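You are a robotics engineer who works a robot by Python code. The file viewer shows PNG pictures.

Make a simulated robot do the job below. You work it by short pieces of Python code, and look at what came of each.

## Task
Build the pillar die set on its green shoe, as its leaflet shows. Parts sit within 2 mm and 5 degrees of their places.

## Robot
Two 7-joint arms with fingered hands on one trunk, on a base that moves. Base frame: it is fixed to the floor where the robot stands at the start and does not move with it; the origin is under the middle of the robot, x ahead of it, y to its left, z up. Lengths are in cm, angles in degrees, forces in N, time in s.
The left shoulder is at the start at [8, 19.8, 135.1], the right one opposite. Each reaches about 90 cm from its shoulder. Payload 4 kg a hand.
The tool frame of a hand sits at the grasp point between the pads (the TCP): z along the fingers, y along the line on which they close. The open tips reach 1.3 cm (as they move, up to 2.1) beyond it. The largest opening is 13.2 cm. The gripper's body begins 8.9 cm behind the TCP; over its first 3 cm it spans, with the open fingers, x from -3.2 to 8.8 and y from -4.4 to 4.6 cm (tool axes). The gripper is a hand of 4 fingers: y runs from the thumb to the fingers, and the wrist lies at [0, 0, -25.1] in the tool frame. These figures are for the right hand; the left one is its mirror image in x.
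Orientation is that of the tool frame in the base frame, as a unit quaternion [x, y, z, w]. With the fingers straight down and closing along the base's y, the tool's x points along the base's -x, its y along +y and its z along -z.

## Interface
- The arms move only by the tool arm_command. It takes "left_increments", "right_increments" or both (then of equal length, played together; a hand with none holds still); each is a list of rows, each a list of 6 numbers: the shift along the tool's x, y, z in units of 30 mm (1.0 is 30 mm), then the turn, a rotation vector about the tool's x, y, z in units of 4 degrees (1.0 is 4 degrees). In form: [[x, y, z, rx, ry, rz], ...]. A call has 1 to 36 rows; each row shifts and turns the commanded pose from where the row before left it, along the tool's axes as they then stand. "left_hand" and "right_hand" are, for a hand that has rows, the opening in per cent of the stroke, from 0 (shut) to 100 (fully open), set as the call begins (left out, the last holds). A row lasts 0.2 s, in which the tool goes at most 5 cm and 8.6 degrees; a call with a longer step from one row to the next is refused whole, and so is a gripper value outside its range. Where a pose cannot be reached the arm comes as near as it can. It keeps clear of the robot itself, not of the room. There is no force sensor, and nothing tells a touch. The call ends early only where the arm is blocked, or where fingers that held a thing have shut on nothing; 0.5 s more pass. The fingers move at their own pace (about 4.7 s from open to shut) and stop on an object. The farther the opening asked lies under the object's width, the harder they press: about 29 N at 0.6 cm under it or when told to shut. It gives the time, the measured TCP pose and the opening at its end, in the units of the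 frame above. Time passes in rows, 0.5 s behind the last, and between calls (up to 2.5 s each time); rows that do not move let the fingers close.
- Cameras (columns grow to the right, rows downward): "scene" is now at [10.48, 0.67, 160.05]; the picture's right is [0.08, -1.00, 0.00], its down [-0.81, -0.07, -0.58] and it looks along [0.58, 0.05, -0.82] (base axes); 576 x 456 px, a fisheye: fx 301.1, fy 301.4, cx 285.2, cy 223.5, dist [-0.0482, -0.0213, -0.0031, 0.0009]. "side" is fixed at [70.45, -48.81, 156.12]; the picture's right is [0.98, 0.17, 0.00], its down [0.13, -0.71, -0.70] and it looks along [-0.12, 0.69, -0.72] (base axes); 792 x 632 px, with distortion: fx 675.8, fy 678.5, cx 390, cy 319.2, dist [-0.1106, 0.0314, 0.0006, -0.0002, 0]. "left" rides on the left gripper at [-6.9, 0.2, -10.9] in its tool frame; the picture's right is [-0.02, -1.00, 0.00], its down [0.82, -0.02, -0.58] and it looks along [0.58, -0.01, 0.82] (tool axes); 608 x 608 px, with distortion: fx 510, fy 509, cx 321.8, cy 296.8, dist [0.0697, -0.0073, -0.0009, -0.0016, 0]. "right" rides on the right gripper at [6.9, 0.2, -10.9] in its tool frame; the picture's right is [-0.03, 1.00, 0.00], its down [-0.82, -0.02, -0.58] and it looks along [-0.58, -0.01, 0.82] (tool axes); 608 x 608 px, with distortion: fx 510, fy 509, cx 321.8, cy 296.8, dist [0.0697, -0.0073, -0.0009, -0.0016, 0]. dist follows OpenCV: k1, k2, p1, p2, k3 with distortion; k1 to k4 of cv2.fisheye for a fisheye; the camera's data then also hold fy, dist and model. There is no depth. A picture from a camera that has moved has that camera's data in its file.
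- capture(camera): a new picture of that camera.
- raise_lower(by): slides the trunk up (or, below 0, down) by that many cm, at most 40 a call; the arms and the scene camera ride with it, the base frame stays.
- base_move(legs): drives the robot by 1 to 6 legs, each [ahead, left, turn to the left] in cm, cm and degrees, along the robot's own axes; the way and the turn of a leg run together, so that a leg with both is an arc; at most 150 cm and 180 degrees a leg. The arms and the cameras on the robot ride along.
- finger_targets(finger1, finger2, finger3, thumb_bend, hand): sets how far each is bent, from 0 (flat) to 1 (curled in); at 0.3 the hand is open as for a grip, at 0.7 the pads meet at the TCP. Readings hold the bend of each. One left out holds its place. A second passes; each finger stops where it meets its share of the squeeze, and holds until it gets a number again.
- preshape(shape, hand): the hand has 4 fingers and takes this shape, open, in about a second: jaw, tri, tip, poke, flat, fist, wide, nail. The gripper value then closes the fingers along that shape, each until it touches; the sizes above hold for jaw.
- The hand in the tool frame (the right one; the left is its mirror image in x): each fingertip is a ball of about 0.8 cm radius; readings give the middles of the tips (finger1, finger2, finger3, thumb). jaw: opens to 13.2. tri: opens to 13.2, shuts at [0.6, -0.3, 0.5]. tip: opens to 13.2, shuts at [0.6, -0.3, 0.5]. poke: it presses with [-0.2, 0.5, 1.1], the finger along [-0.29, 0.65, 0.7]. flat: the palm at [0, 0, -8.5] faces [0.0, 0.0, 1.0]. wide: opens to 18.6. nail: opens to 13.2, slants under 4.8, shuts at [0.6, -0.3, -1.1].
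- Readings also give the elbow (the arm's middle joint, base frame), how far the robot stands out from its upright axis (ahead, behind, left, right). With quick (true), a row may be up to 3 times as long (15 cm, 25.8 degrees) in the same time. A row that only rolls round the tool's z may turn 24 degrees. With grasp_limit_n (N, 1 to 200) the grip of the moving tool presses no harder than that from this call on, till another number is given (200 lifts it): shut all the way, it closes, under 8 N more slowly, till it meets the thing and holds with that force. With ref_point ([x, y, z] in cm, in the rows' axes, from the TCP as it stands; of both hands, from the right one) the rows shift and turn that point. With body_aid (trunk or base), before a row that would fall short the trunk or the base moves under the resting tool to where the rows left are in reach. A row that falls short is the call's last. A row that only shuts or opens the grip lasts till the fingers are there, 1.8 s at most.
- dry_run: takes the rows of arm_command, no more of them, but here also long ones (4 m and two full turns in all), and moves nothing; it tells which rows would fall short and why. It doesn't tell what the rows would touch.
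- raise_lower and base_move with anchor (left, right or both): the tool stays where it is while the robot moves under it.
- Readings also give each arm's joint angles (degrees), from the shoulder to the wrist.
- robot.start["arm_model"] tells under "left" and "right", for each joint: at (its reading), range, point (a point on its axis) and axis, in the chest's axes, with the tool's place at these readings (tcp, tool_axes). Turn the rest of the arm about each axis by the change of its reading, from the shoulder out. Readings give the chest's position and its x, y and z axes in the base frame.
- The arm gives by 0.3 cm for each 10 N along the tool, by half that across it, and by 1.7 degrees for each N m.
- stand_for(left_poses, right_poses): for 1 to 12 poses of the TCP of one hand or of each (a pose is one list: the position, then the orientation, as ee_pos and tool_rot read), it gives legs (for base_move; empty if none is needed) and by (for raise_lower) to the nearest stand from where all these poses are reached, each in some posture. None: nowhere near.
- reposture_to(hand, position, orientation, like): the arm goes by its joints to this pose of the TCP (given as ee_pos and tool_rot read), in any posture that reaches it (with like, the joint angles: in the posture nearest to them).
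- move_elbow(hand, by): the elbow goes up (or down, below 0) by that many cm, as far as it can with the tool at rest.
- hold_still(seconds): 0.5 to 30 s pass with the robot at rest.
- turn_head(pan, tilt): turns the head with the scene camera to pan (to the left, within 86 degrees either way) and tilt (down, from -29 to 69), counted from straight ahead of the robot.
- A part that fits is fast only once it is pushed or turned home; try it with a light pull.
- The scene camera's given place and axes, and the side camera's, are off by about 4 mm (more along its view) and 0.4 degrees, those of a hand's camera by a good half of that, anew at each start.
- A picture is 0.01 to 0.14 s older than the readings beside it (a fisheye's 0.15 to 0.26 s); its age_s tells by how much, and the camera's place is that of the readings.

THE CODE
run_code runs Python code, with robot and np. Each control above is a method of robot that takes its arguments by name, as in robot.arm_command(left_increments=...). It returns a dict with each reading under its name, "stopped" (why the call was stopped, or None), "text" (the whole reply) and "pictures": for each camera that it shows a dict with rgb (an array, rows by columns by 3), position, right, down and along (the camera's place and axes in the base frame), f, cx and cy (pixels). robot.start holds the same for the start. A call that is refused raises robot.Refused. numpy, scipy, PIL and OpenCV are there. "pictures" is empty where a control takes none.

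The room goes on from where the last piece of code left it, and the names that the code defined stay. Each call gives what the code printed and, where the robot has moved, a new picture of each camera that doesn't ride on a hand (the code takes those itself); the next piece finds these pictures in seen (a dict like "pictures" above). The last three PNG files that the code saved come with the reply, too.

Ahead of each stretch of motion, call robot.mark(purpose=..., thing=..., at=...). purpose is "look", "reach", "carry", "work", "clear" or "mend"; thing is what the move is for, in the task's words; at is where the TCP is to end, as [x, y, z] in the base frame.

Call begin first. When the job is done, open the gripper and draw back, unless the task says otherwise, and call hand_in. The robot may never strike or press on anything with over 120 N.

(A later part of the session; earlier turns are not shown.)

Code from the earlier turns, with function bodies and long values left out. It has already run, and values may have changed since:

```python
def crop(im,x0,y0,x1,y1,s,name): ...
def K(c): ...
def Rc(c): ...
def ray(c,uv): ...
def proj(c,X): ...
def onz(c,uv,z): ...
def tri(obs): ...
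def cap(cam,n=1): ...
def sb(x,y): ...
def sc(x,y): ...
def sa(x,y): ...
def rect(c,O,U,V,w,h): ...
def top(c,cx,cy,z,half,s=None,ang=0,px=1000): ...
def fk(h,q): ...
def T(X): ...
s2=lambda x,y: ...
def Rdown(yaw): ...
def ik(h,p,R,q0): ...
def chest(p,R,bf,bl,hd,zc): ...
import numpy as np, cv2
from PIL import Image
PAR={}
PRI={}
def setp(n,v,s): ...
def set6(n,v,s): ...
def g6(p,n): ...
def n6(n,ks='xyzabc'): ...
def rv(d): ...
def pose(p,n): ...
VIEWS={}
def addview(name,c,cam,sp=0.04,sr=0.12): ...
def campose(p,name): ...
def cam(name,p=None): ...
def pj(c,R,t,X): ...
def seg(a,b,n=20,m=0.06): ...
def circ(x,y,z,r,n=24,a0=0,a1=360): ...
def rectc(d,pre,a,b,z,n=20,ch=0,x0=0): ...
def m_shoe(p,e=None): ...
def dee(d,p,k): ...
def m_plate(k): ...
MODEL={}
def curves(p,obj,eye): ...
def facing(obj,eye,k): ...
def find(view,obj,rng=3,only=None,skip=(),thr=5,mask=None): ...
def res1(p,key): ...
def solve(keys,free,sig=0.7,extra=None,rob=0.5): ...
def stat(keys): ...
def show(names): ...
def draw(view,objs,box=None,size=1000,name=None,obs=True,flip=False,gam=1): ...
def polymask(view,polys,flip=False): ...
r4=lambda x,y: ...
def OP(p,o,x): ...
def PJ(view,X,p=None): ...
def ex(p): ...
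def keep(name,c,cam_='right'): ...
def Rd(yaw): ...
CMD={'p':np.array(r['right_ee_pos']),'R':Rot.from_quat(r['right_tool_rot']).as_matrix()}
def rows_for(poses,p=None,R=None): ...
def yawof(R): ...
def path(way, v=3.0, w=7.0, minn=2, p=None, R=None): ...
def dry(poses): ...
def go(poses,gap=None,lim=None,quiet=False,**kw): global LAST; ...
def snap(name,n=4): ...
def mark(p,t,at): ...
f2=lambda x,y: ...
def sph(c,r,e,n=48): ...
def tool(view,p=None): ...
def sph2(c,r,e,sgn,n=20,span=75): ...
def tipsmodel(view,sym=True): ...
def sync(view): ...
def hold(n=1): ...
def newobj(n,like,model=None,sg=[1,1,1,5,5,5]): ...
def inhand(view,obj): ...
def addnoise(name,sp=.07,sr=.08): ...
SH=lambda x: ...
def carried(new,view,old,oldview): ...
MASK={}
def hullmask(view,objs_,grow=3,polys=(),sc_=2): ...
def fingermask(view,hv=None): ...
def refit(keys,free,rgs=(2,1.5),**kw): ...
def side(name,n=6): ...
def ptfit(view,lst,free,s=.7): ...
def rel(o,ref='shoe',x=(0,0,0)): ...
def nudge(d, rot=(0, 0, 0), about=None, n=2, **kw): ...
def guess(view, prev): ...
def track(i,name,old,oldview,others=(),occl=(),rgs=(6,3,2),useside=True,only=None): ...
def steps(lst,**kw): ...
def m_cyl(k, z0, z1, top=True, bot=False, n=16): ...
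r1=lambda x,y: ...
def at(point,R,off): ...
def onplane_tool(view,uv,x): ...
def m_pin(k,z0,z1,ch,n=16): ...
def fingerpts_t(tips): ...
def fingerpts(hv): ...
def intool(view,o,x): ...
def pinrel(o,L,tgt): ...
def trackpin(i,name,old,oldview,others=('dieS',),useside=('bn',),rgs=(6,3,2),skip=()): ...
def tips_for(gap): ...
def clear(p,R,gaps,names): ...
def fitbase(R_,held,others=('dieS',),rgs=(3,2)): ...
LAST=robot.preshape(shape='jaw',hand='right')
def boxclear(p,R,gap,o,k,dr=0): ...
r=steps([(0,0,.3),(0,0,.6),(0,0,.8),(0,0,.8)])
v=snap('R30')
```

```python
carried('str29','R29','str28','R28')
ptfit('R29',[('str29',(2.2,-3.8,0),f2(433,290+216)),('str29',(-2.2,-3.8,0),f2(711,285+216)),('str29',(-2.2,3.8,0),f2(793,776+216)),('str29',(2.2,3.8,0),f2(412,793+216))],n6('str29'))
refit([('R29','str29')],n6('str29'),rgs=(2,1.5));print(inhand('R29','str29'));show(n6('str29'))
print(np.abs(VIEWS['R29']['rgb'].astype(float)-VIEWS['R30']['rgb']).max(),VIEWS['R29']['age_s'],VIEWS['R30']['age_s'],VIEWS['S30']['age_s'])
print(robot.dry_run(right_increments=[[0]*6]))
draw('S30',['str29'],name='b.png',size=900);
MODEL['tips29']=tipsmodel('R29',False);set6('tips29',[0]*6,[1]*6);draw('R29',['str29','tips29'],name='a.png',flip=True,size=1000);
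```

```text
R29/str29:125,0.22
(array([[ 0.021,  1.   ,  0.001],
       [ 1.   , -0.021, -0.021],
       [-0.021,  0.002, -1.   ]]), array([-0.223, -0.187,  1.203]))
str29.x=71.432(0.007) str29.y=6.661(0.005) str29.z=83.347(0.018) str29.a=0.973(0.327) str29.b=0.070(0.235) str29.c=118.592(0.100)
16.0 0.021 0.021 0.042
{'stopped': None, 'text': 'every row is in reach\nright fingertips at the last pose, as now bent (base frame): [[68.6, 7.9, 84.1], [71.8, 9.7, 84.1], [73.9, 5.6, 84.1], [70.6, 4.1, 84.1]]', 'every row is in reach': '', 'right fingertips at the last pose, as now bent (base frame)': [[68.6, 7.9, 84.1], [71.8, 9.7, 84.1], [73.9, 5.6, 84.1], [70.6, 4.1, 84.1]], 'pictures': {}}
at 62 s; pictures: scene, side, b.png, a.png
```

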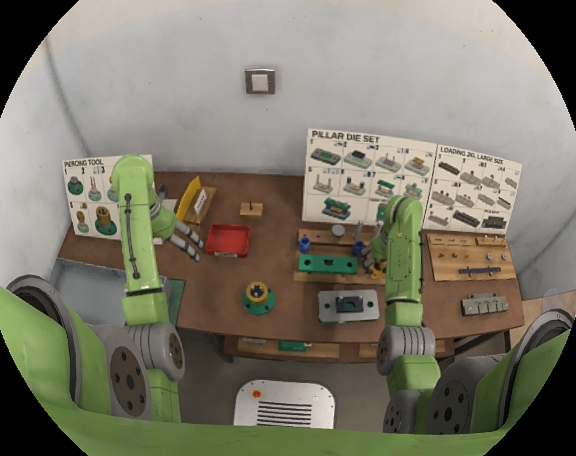

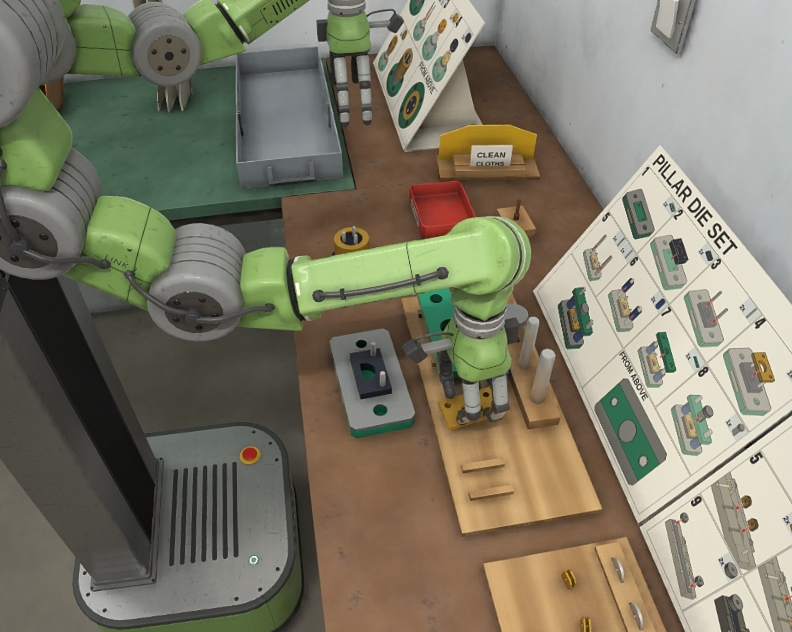

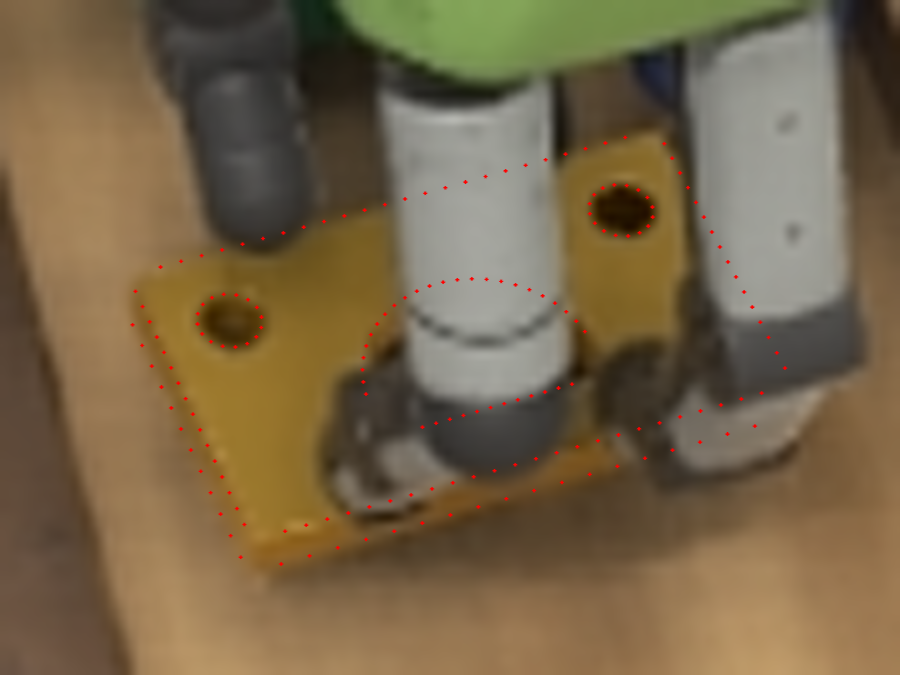

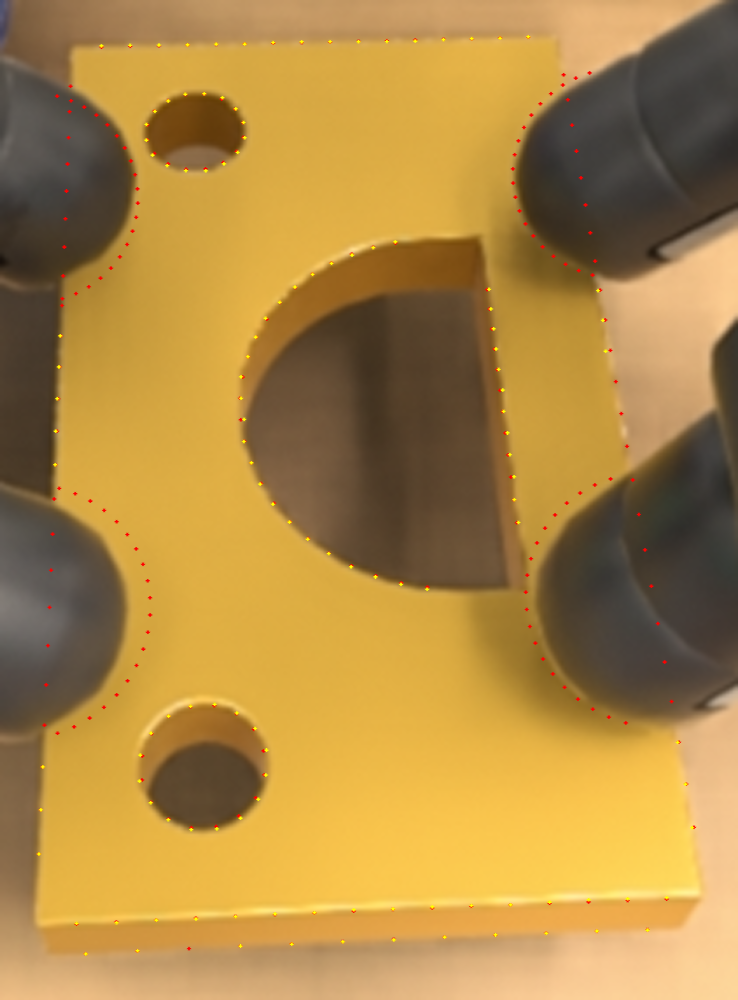

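```python
mark('mend','stripper plate',CMD['p']+[0,0,2.5])
r=steps([(0,0,.7),(0,0,1.1),(0,0,.7)],gap=6);print(r['text'][:200])
print([clear(CMD['p'],CMD['R'],(g_,),['sprR','pilB','pilA']) for g_ in (6,9,13.2)])
LAST=robot.preshape(shape='nail',hand='right');print(LAST['right_fingertips'])
v=snap('R31');v['near']=True;side('S31',8)
draw('R31',['str28','top'],box=(0,0,608,608),name='a.png',flip=True,size=1216,obs=False);
```

```text
t 62.7 stopped None cmd [71.199  6.828 87.034] 27.41 err [ 0.031  0.102 -0.194] [-0.03  -0.361  0.023] gap 6.0 q [4.6, -4.1, 46.5, 60.7, 133.6, 128.8, 31.3] chest 135.36
time_s: 62.7
left_ee_pos: [45.01, 55.29, 100.8]
left_tool_rot: [-0.17, 0.985, 0.0, -0.001]
left_finger_gap: 13.2
left_shape: jaw
left_bend: [0.3, 0.3, 0.3, 0.3]
left_fingertips: [[-1.73, 7.39, 0.44], 
[{'sprR': 2.21, 'pilB': 6.32, 'pilA': 6.73, 'leaf': 15.36}, {'sprR': 2.21, 'pilB': 6.4, 'pilA': 6.75, 'leaf': 15.19}, {'sprR': 2.95, 'pilB': 6.5, 'pilA': 6.8, 'leaf': 14.94}]
[[1.79, 7.28, 0.51], [-1.8, 7.34, 0.46], [-1.77, -7.29, 0.57], [1.9, -7.22, 0.59]]
R31 mount [  6.847   0.224 -11.018] [ 27.321  28.065 -88.271] vs cmd [  6.823   0.33  -10.766] [ 27.419  28.44  -88.136]
at 64 s; pictures: scene, side, a.png
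```

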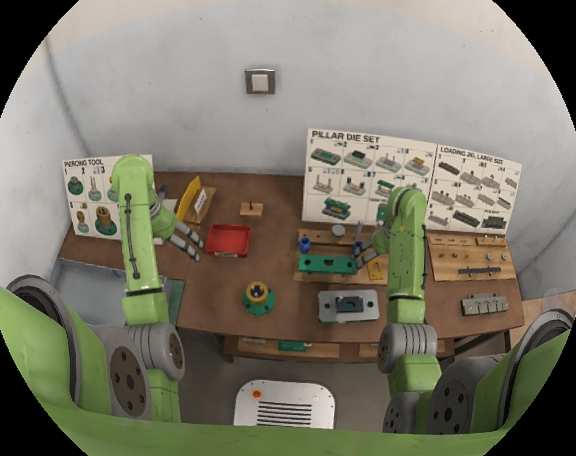

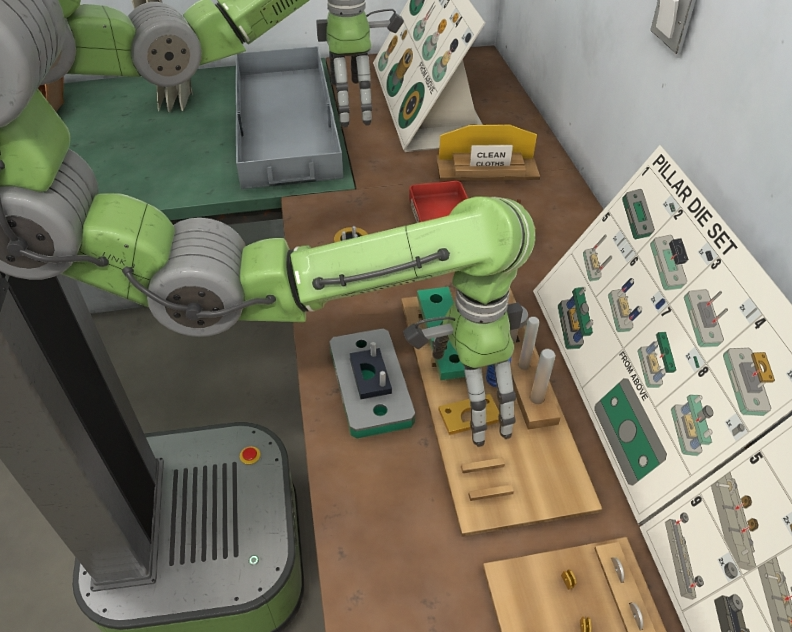

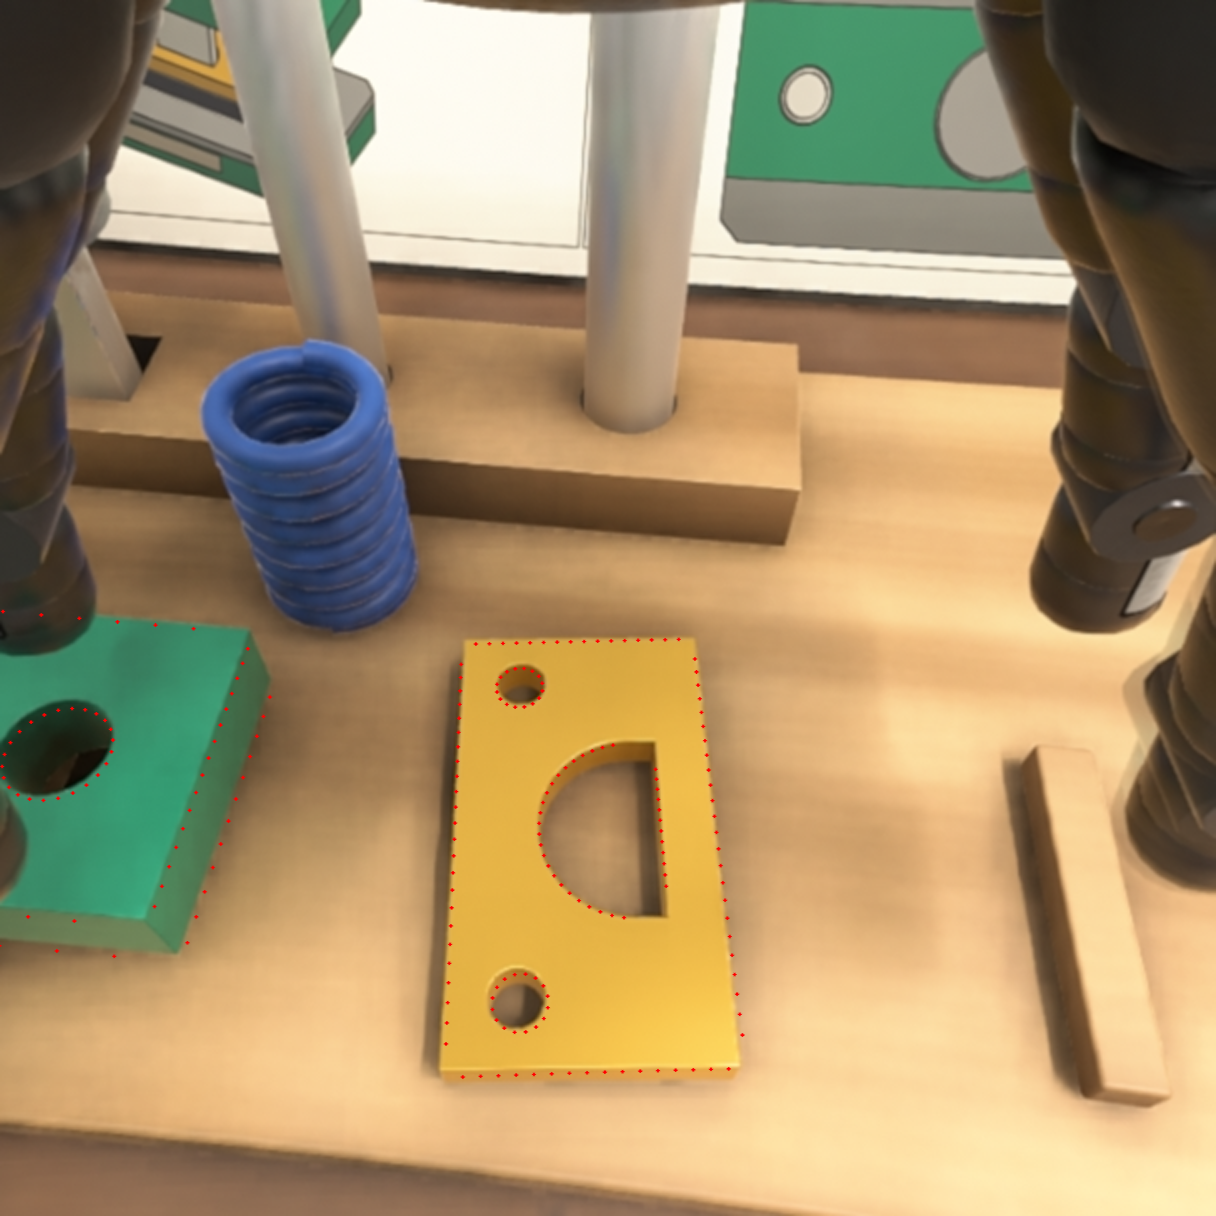

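```python
newobj('str31','str28',sg=[1,1,.005,.02,.02,3]);fm=fingermask('R31');MASK['R31','top']=fm;MASK['S31','str31']=fingermask('S31','R31')
refit([('R31','top')],n6('vR31'),rgs=(5,3))
refit([('R31','str31'),('R31','top'),('S31','str31')],n6('vR31')+n6('str31','xyc'),rgs=(3,2,1.2));show(n6('vR31')+n6('str31','xyc'))
sync('R31');Ys=PAR['str31.c']-90
g=at(OP(PAR,'str31',(0,0,0))[0],Rd(Ys),(-.2,0,.5));mark('mend','stripper plate',g)
ps=path([(np.r_[g[:2],85.3],Rd(Ys))],minn=14)
r=go(ps,gap=4.8,lim=5);print(r['right_fingertips'],r['right_bend'])
v=snap('R32');v['near']=True;side('S32',8);guess('R32','R31')
draw('R32',['str31','top'],box=(0,0,608,608),name='a.png',flip=True,size=1216,obs=False);
crop(VIEWS['S32']['rgb'],420,340,540,460,8,'b.png');
```

```text
R31/top:51,0.30
R31/str31:148,0.21 R31/top:50,0.37 S31/str31:106,0.15
vR31.x=-0.045(0.024) vR31.y=-0.089(0.023) vR31.z=-0.029(0.016) vR31.a=-0.032(0.070) vR31.b=0.010(0.072) vR31.c=0.044(0.065) str31.x=71.608(0.010) str31.y=6.861(0.008) str31.c=116.756(0.100)
t 68.5 stopped None cmd [71.429  6.771 85.3  ] 26.76 err [ 0.011 -0.061  0.09 ] [ 0.334  0.08  -0.407] gap 4.88 q [5.3, -2.5, 43.6, 59.9, 136.0, 125.8, 33.6] chest 135.36
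[[1.76, 3.2, -1.1], [-1.76, 3.17, -1.08], [-1.82, -3.18, -1.09], [1.76, -3.24, -0.96]] [0.59, 0.59, 0.59, 0.42]
R32 mount [  6.917   0.082 -10.869] [ 27.422  28.115 -88.162] vs cmd [  6.949   0.008 -10.95 ] [ 27.67   28.05  -88.642]
at 69 s; pictures: scene, side, a.png, b.png
```

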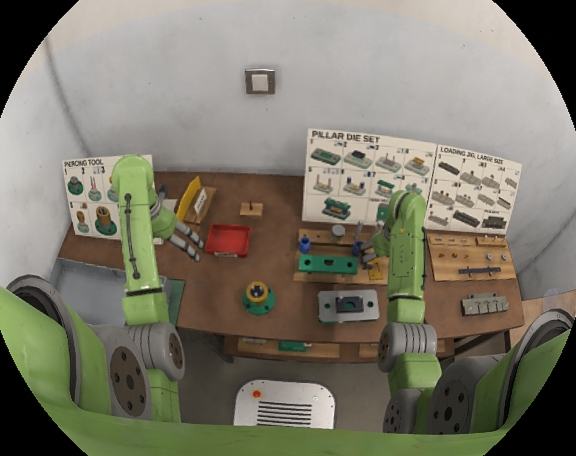

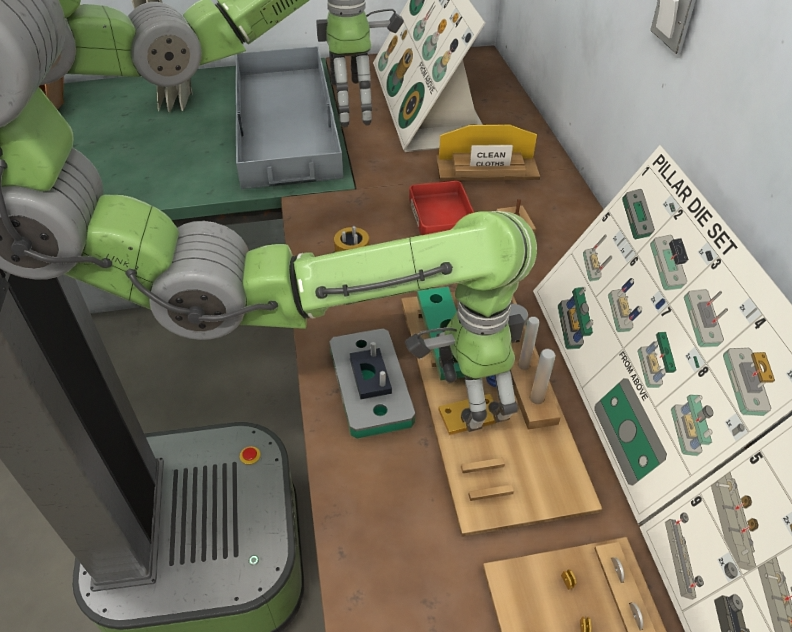

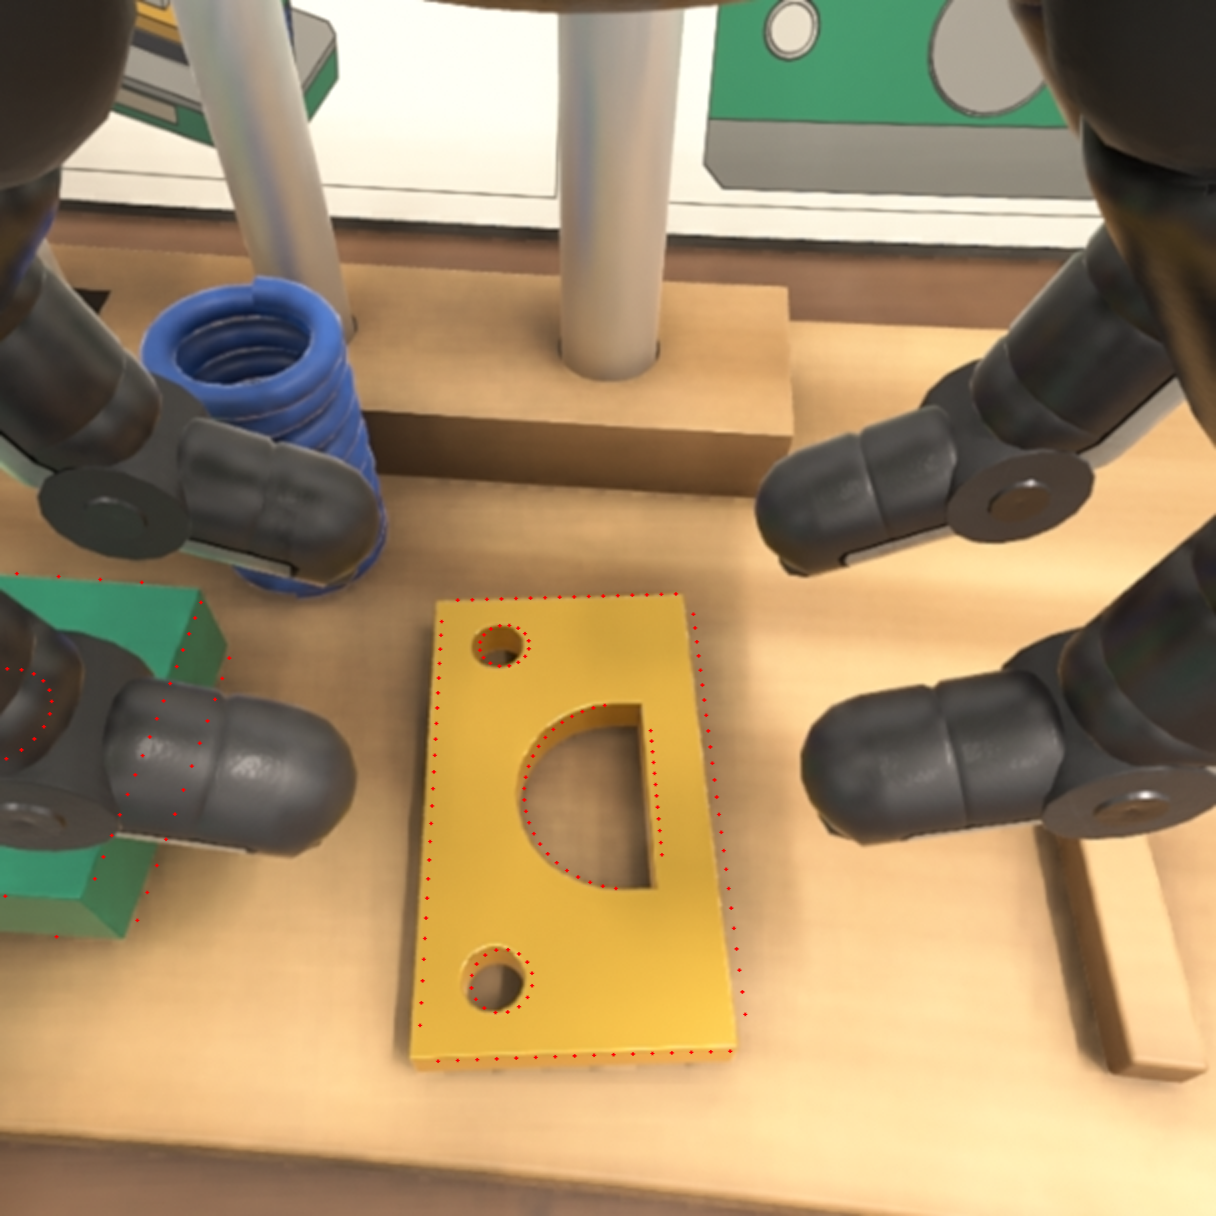

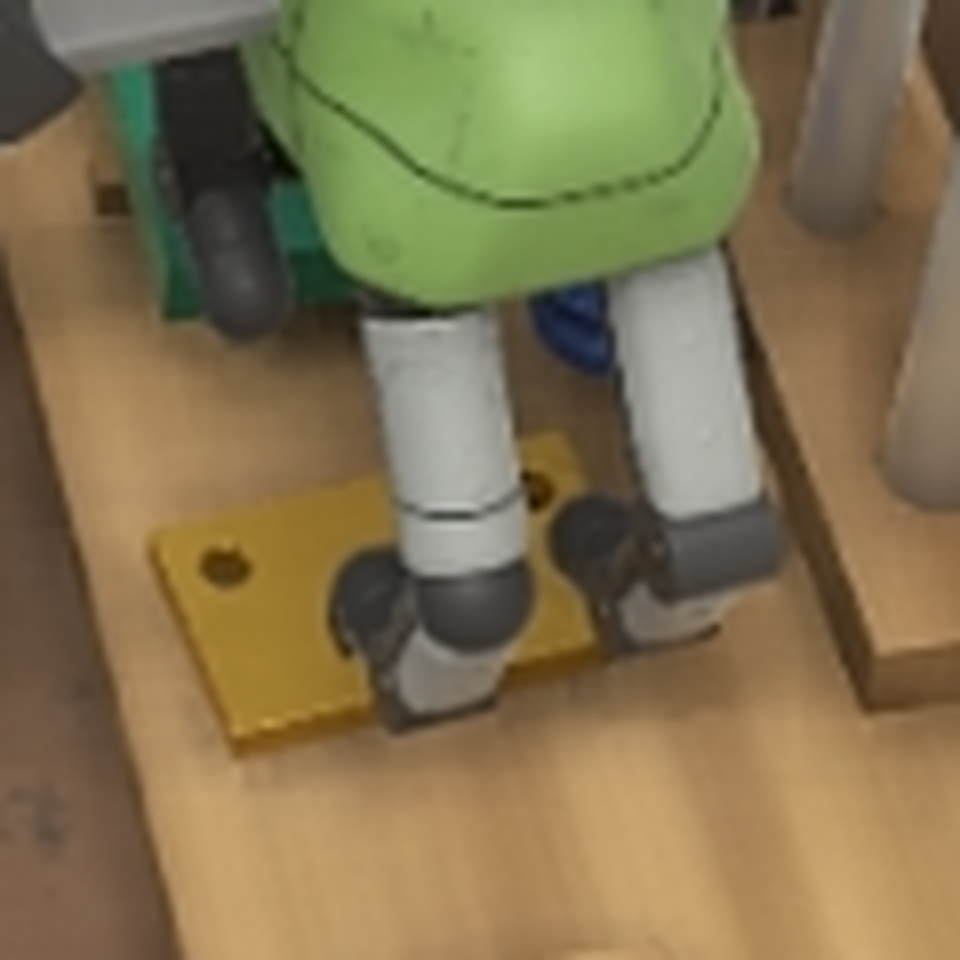

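```python
v=snap('R32',12);v['near']=True
MASK['R32','top']=hullmask('R32',[],polys=[[(0,590),(160,660),(370,720),(370,860),(0,890)],[(0,400),(400,500),(330,600),(0,570)]])
refit([('R32','str31')],n6('vR32'),rgs=(5,3,1.5));print(tool('R32')[1]-CMD['p'])
def toolview(view,x,y0,y1,z0,z1,s=150,gam=.6):
    Rt,t=tool(view);w=int((y0-y1)*s);h=int((z1-z0)*s)
    im=rect(cam(view),t+Rt@np.array([x,y0,z0]),-Rt[:,1]/s,Rt[:,2]/s,w,h);im=(255*(im/255.)**gam).astype(np.uint8)
    for yy in np.arange(np.ceil(y1*2)/2,y0,.5):
        for zz in np.arange(np.ceil(z0*2)/2,z1,.5):
            cv2.circle(im,(int((y0-yy)*s),int((zz-z0)*s)),2,(255,0,0),-1)
            if yy%1==0 and zz%1==0: cv2.putText(im,'%d,%d'%(yy,zz),(int((y0-yy)*s)+3,int((zz-z0)*s)-3),0,.4,(255,255,0))
    return im
Image.fromarray(np.hstack([toolview('R32',-1.8,6.2,1.8,-3,1),toolview('R32',-1.8,-1.8,-6.2,-3,1)])).save('a.png')
F=v['rgb'][::-1,::-1];G=(255*(F/255.)**.55).astype(np.uint8)
cs=[G[210:310,110:210],G[205:305,360:460],G[340:440,95:195],G[335:435,385:485]]
Image.fromarray(np.vstack([np.hstack(cs[:2]),np.hstack(cs[2:])])).resize((1400,1400),Image.BICUBIC).save('b.png')
print(onplane_tool('R32',[f2(115,515),f2(1019,497)],-.85),onplane_tool('R32',[f2(30,820),f2(1131,805)],2.75))
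```

```text
R32 mount [  6.917   0.082 -10.869] [ 27.422  28.115 -88.162] vs cmd [  6.949   0.008 -10.95 ] [ 27.67   28.05  -88.642]
R32/str31:147,0.17
[ 0.026 -0.111  0.094]
[[-0.85   5.042 -2.301]
 [-0.85  -5.007 -2.298]] [[ 2.75   4.983 -2.246]
 [ 2.75  -5.126 -2.001]]
at 69 s; pictures: a.png, b.png
```

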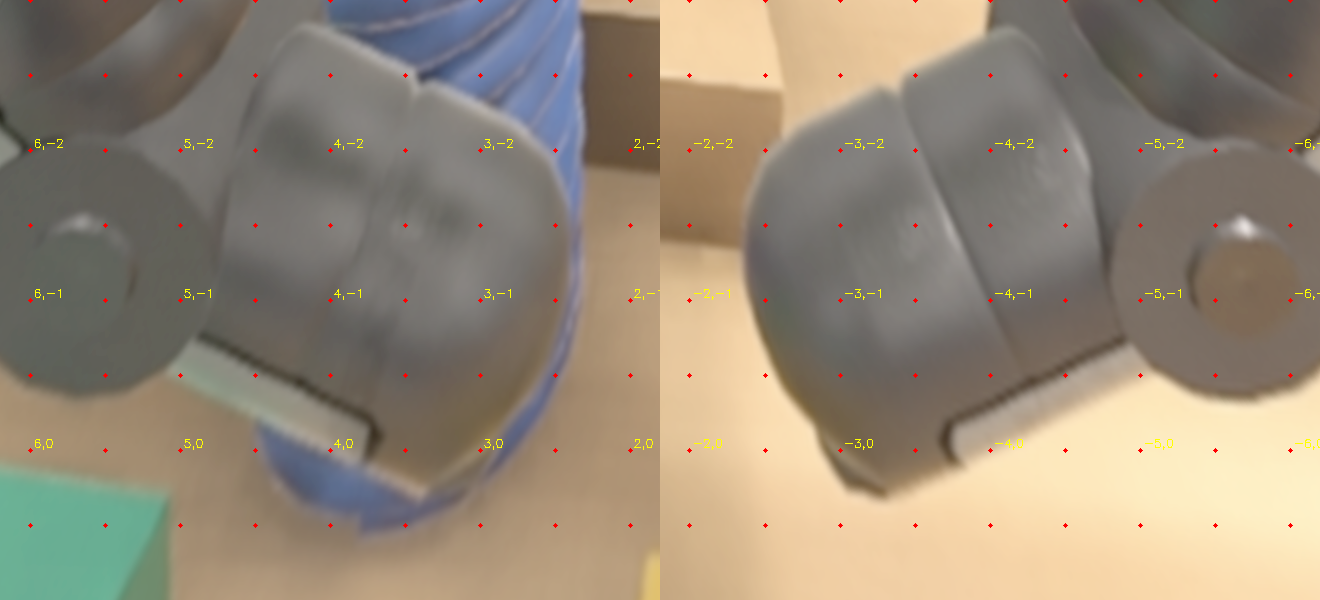

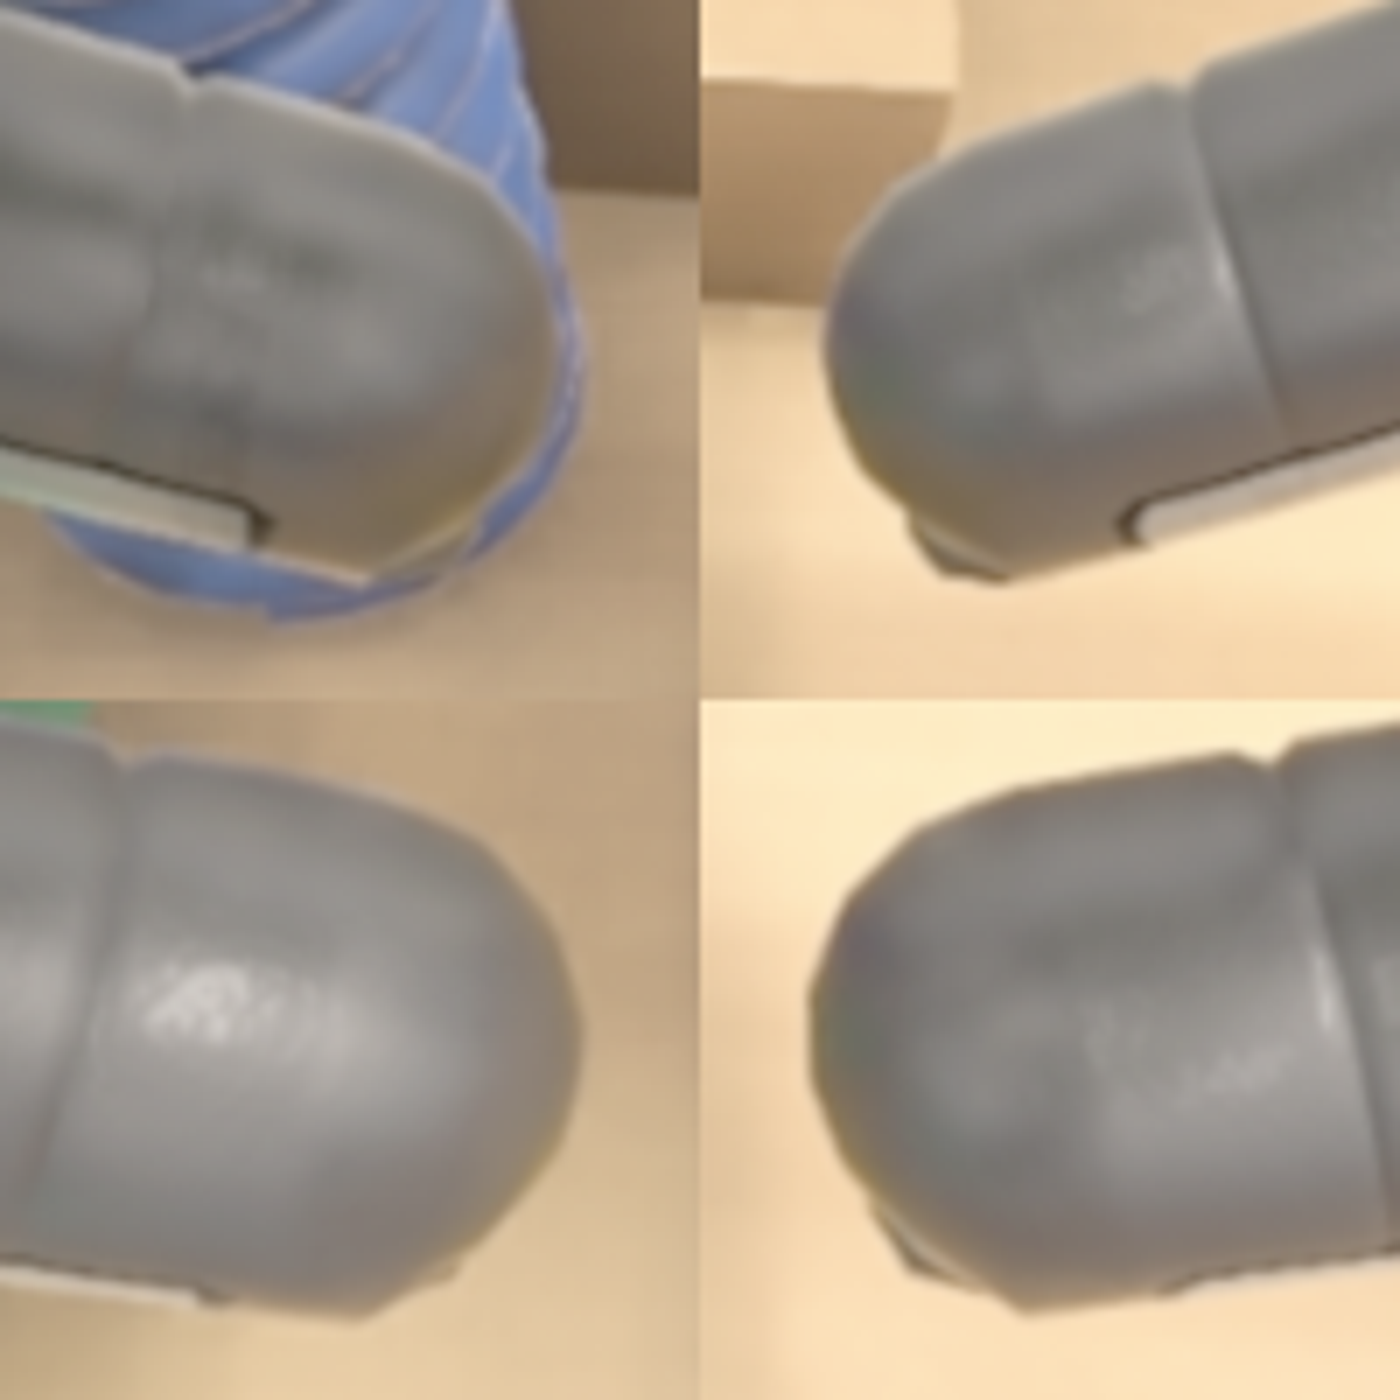

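```python
Rt,t=tool('R32')
B=onz(cam('R31'),[f2(1038,746),f2(1097,1092)],81.72);print('batten',(B-t)@Rt)
print('top end',intool('R32','top',[(2.5,8.5,0),(-2.5,8.5,0)]),'strip',inhand('R32','str31')[1])
print(onplane_tool('R32',[f2(0,460),f2(40,490),f2(1185,400),f2(1095,475)],-1.6))
newobj('top31','top',sg=[1,1,.005,.02,.02,3]);MASK['R31','top31']=fingermask('R31')
refit([('R31','top31'),('S31','top31')],n6('top31','xyc'),rgs=(2,1.5));print(g6(PAR,'top31')-g6(PAR,'top'))
```

```text
batten [[-1.694 -7.903  3.641]
 [ 3.849 -7.131  3.63 ]]
top end [[ 1.938  6.326  1.871]
 [-3.028  5.74   1.881]] strip [-0.216  0.094  3.661]
[[-1.6    6.424 -2.412]
 [-1.6    6.2   -1.913]
 [-1.6   -6.743 -2.972]
 [-1.6   -6.276 -1.811]]
R31/top31:50,0.24 S31/top31:133,0.15
[-0.004 -0.001  0.     0.     0.     0.081]
at 69 s; pictures: none, as the robot has not moved
```

```python
sync('R32')
g1=at(OP(PAR,'str31',(0,0,1.0))[0],Rd(Ys),(-.2,.27,-1.09))
r=go(path([(g1,Rd(Ys))],v=1.5));print(r['right_fingertips'])
v=snap('R33');v['near']=True;guess('R33','R32')
MASK['R33','str31']=hullmask('R33',[],polys=[[(0,590),(160,660),(370,720),(370,860),(0,890)],[(0,380),(390,470),(390,600),(0,570)],[(750,460),(1216,300),(1216,500),(750,590)],[(795,700),(1216,600),(1216,860),(795,860)]])
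refit([('R33','str31')],n6('vR33'),rgs=(6,3,1.5));print(tool('R33')[1]-CMD['p'],inhand('R33','str31'))
draw('R33',['str31','top'],box=(0,0,608,500),name='a.png',flip=True,size=1216,obs=False);
```

```text
t 69.9 stopped None cmd [71.551  6.53  81.644] 26.76 err [-0.041  0.03   0.086] [-0.276  0.17   0.177] gap 4.88 q [5.3, 0.1, 37.4, 58.1, 140.1, 117.9, 37.6] chest 135.36
[[1.76, 3.2, -1.1], [-1.76, 3.17, -1.08], [-1.82, -3.18, -1.09], [1.76, -3.24, -0.96]]
R33 mount [  6.885   0.074 -10.857] [ 27.397  27.989 -88.386] vs cmd [  6.856   0.131 -10.976] [ 27.08   27.85  -88.211]
R33/str31:145,0.25
[-0.01  -0.068 -0.005] (array([[-0.003,  1.   ,  0.006],
       [ 1.   ,  0.003, -0.002],
       [-0.002,  0.006, -1.   ]]), array([-0.24 ,  0.326, -0.098]))
at 70 s; pictures: scene, side, a.png
```

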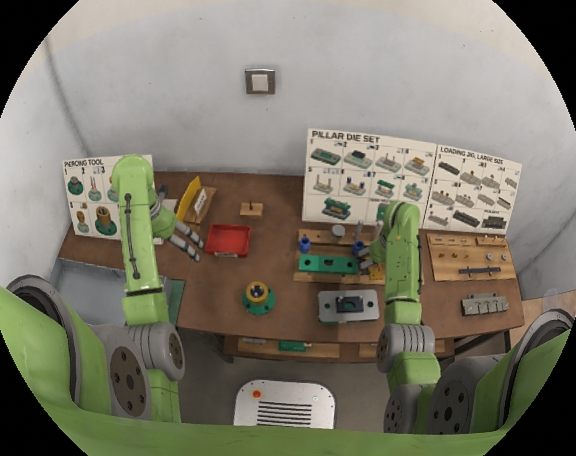

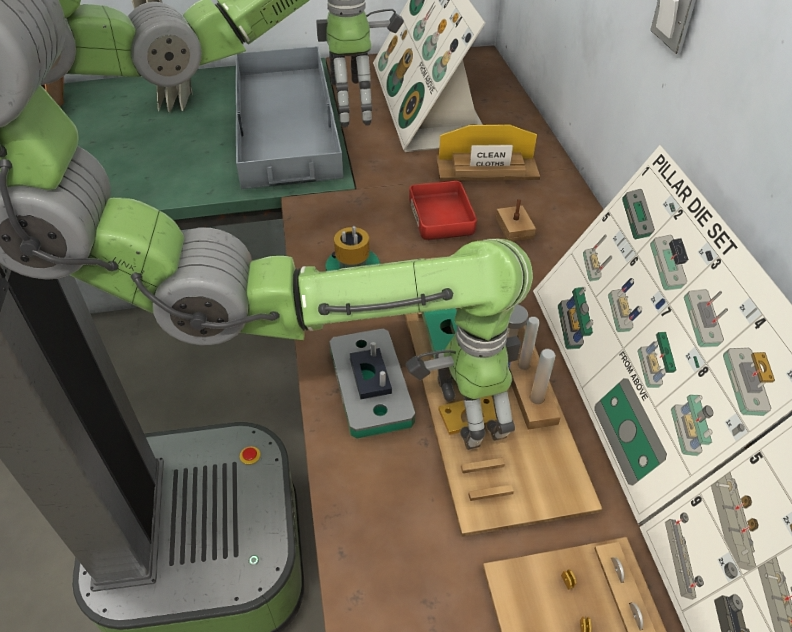

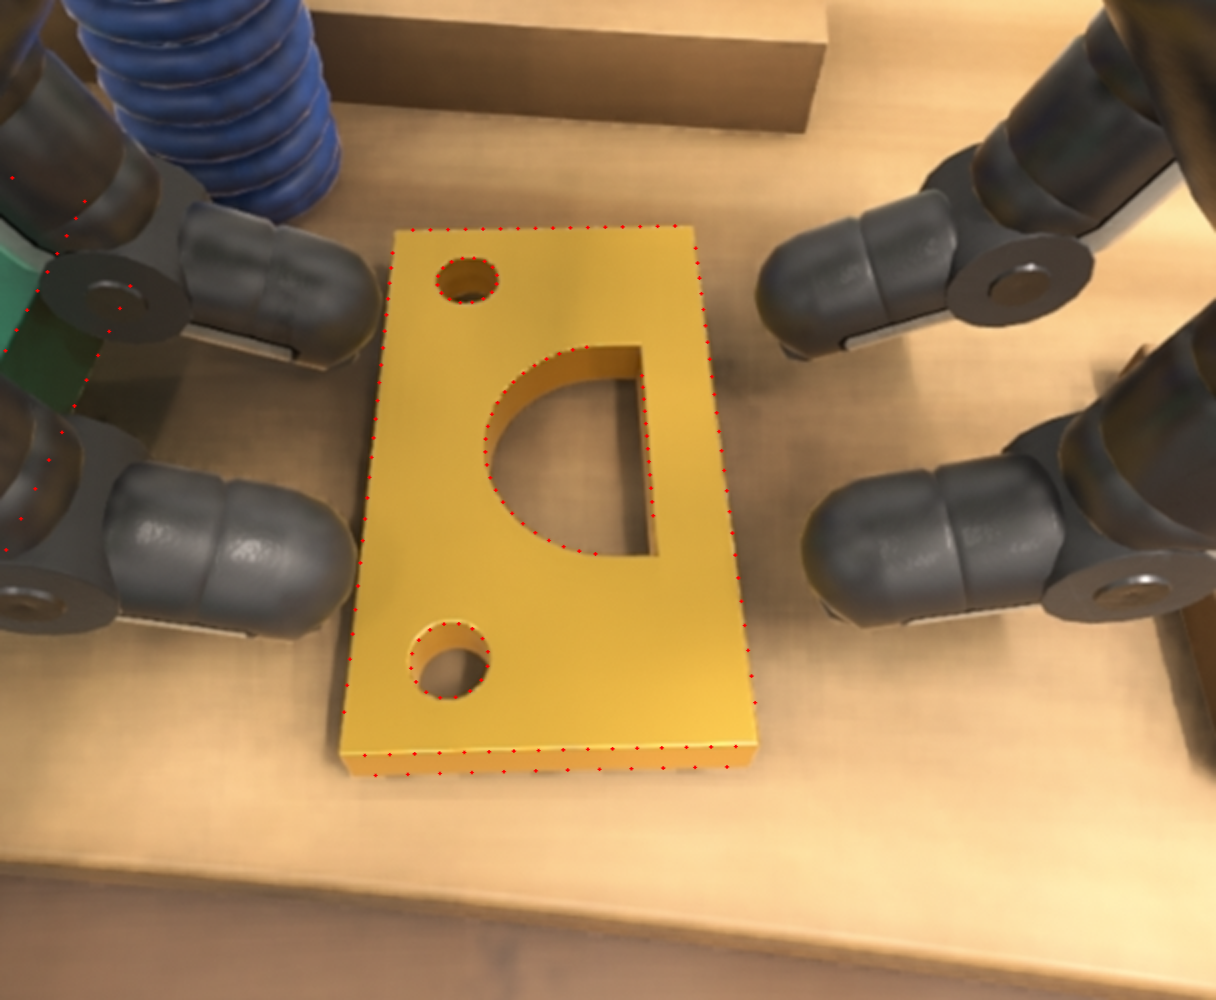

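```python
def tsteps(lst,**kw):
    p=CMD['p'].copy();ps=[]
    for d in lst: p=p+CMD['R']@np.array(d,float);ps.append((p,CMD['R']))
    return go(ps,**kw)
r=tsteps([(0,0,.35),(0,-.15,.25),(0,-.3,.12),(0,-.1,.28)]);print(r['right_fingertips'])
v=snap('R34');v['near']=True;guess('R34','R33')
NAILP=[[(0,590),(170,660),(400,720),(400,860),(0,890)],[(0,380),(415,470),(415,600),(0,570)],[(725,460),(1216,300),(1216,500),(725,590)],[(765,700),(1216,600),(1216,860),(765,860)]]
Rt,t=tool('R34');c0=t+Rt@np.array([-.24,.15,0]);newobj('str34',[c0[0],c0[1],PAR['strip.z'],0,0,PAR['str31.c']],'str31',sg=[1,1,.005,.02,.02,3])
MASK['R34','str34']=hullmask('R34',[],polys=NAILP)
refit([('R34','str34')],n6('vR34')+n6('str34','xyc'),rgs=(8,4,2));print(tool('R34')[1]-CMD['p'],inhand('R34','str34'))
draw('R34',['str34','top'],box=(0,0,608,500),name='a.png',flip=True,size=1216,obs=False);
```

```text
t 71.1 stopped None cmd [71.798  6.039 80.644] 26.76 err [-0.088  0.021  0.176] [0.    0.    0.204] gap 4.88 q [6.0, 0.9, 35.7, 57.6, 141.5, 115.6, 38.2] chest 135.38
[[1.76, 3.2, -1.1], [-1.8, 3.26, -1.04], [-1.87, -3.04, -1.03], [1.76, -3.18, -1.16]]
R34 mount [  6.823   0.195 -10.88 ] [ 27.22   28.002 -88.289] vs cmd [  6.893   0.229 -11.056] [ 27.257  27.94  -88.093]
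R34/str34:142,0.30
[-0.049  0.061  0.087] (array([[ 0.01 ,  1.   ,  0.002],
       [ 1.   , -0.01 , -0.002],
       [-0.001,  0.002, -1.   ]]), array([-0.292,  0.293, -1.004]))
at 71 s; pictures: scene, side, a.png
```

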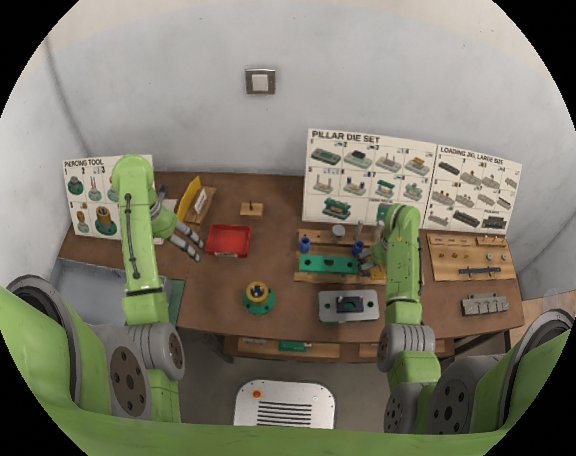

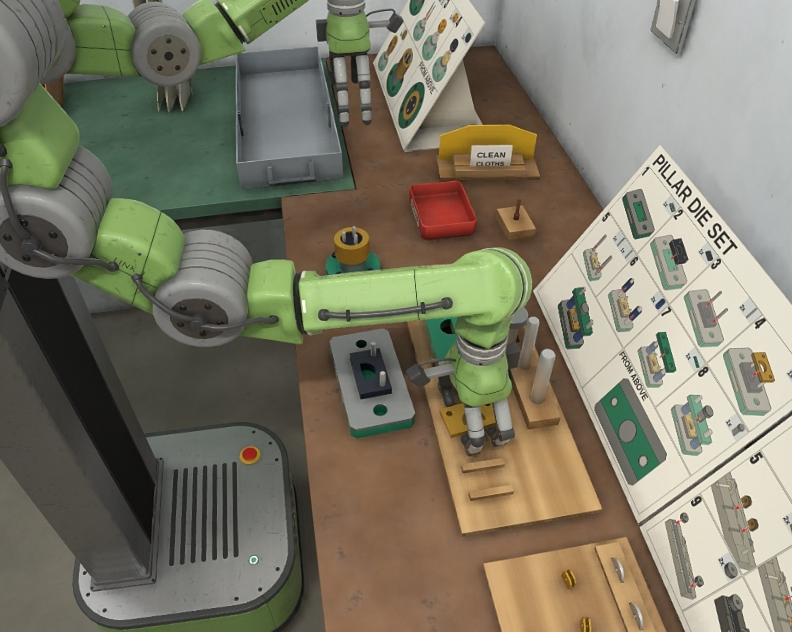

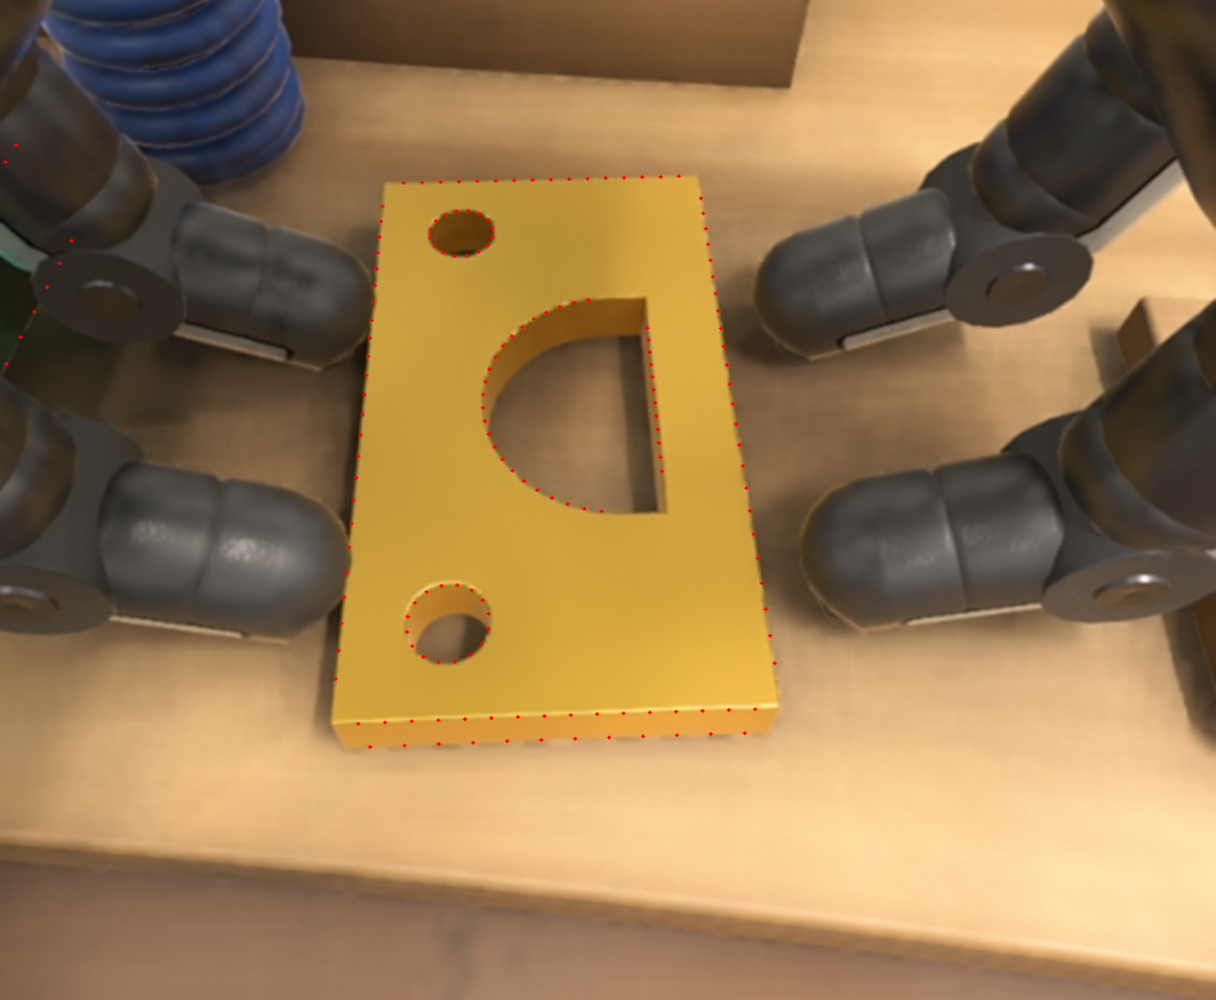

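```python
r=tsteps([(0,0,.2)]);print(r['right_fingertips'])
r=go(hold(3),gap=0,lim=5);print(r['right_fingertips'])
v=snap('R35');v['near']=True;guess('R35','R34')
Rt,t=tool('R35');c0=t+Rt@np.array([-.29,0,0]);newobj('str35',[c0[0],c0[1],t[2]+1.1,0,0,PAR['str31.c']],'str31',sg=[1,1,1,2,2,3])
MASK['R35','str35']=hullmask('R35',[],polys=NAILP)
refit([('R35','str35')],n6('str35'),rgs=(8,4,2));print(inhand('R35','str35'))
draw('R35',['str35','top'],box=(0,0,608,500),name='a.png',flip=True,size=1216,obs=False);
```

```text
t 71.6 stopped None cmd [71.798  6.039 80.444] 26.76 err [-0.088  0.031  0.356] [-0.027  0.112  0.315] gap 4.86 q [6.0, 1.0, 35.6, 57.5, 141.7, 115.4, 38.2] chest 135.38
[[1.76, 3.2, -1.1], [-1.8, 3.26, -1.04], [-1.71, -3.21, -1.1], [1.76, -3.18, -1.16]]
t 72.8 stopped None cmd [71.798  6.039 80.444] 26.76 err [0.022 0.081 0.146] [-0.138  0.085  0.177] gap 4.16 q [6.0, 1.1, 35.5, 57.4, 141.6, 115.3, 38.4] chest 135.38
[[1.81, 2.8, -1.16], [-1.8, 2.93, -1.22], [-1.83, -2.86, -1.18], [1.73, -2.72, -1.14]]
R35 mount [  6.931   0.104 -10.953] [ 27.322  28.023 -88.205] vs cmd [  6.849   0.162 -11.116] [ 27.179  27.926 -88.032]
R35/str35:131,0.26
(array([[ 0.001,  1.   ,  0.001],
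       [ 1.   , -0.001, -0.005],
       [-0.005,  0.001, -1.   ]]), array([-0.267,  0.039, -1.127]))
at 73 s; pictures: scene, side, a.png
```

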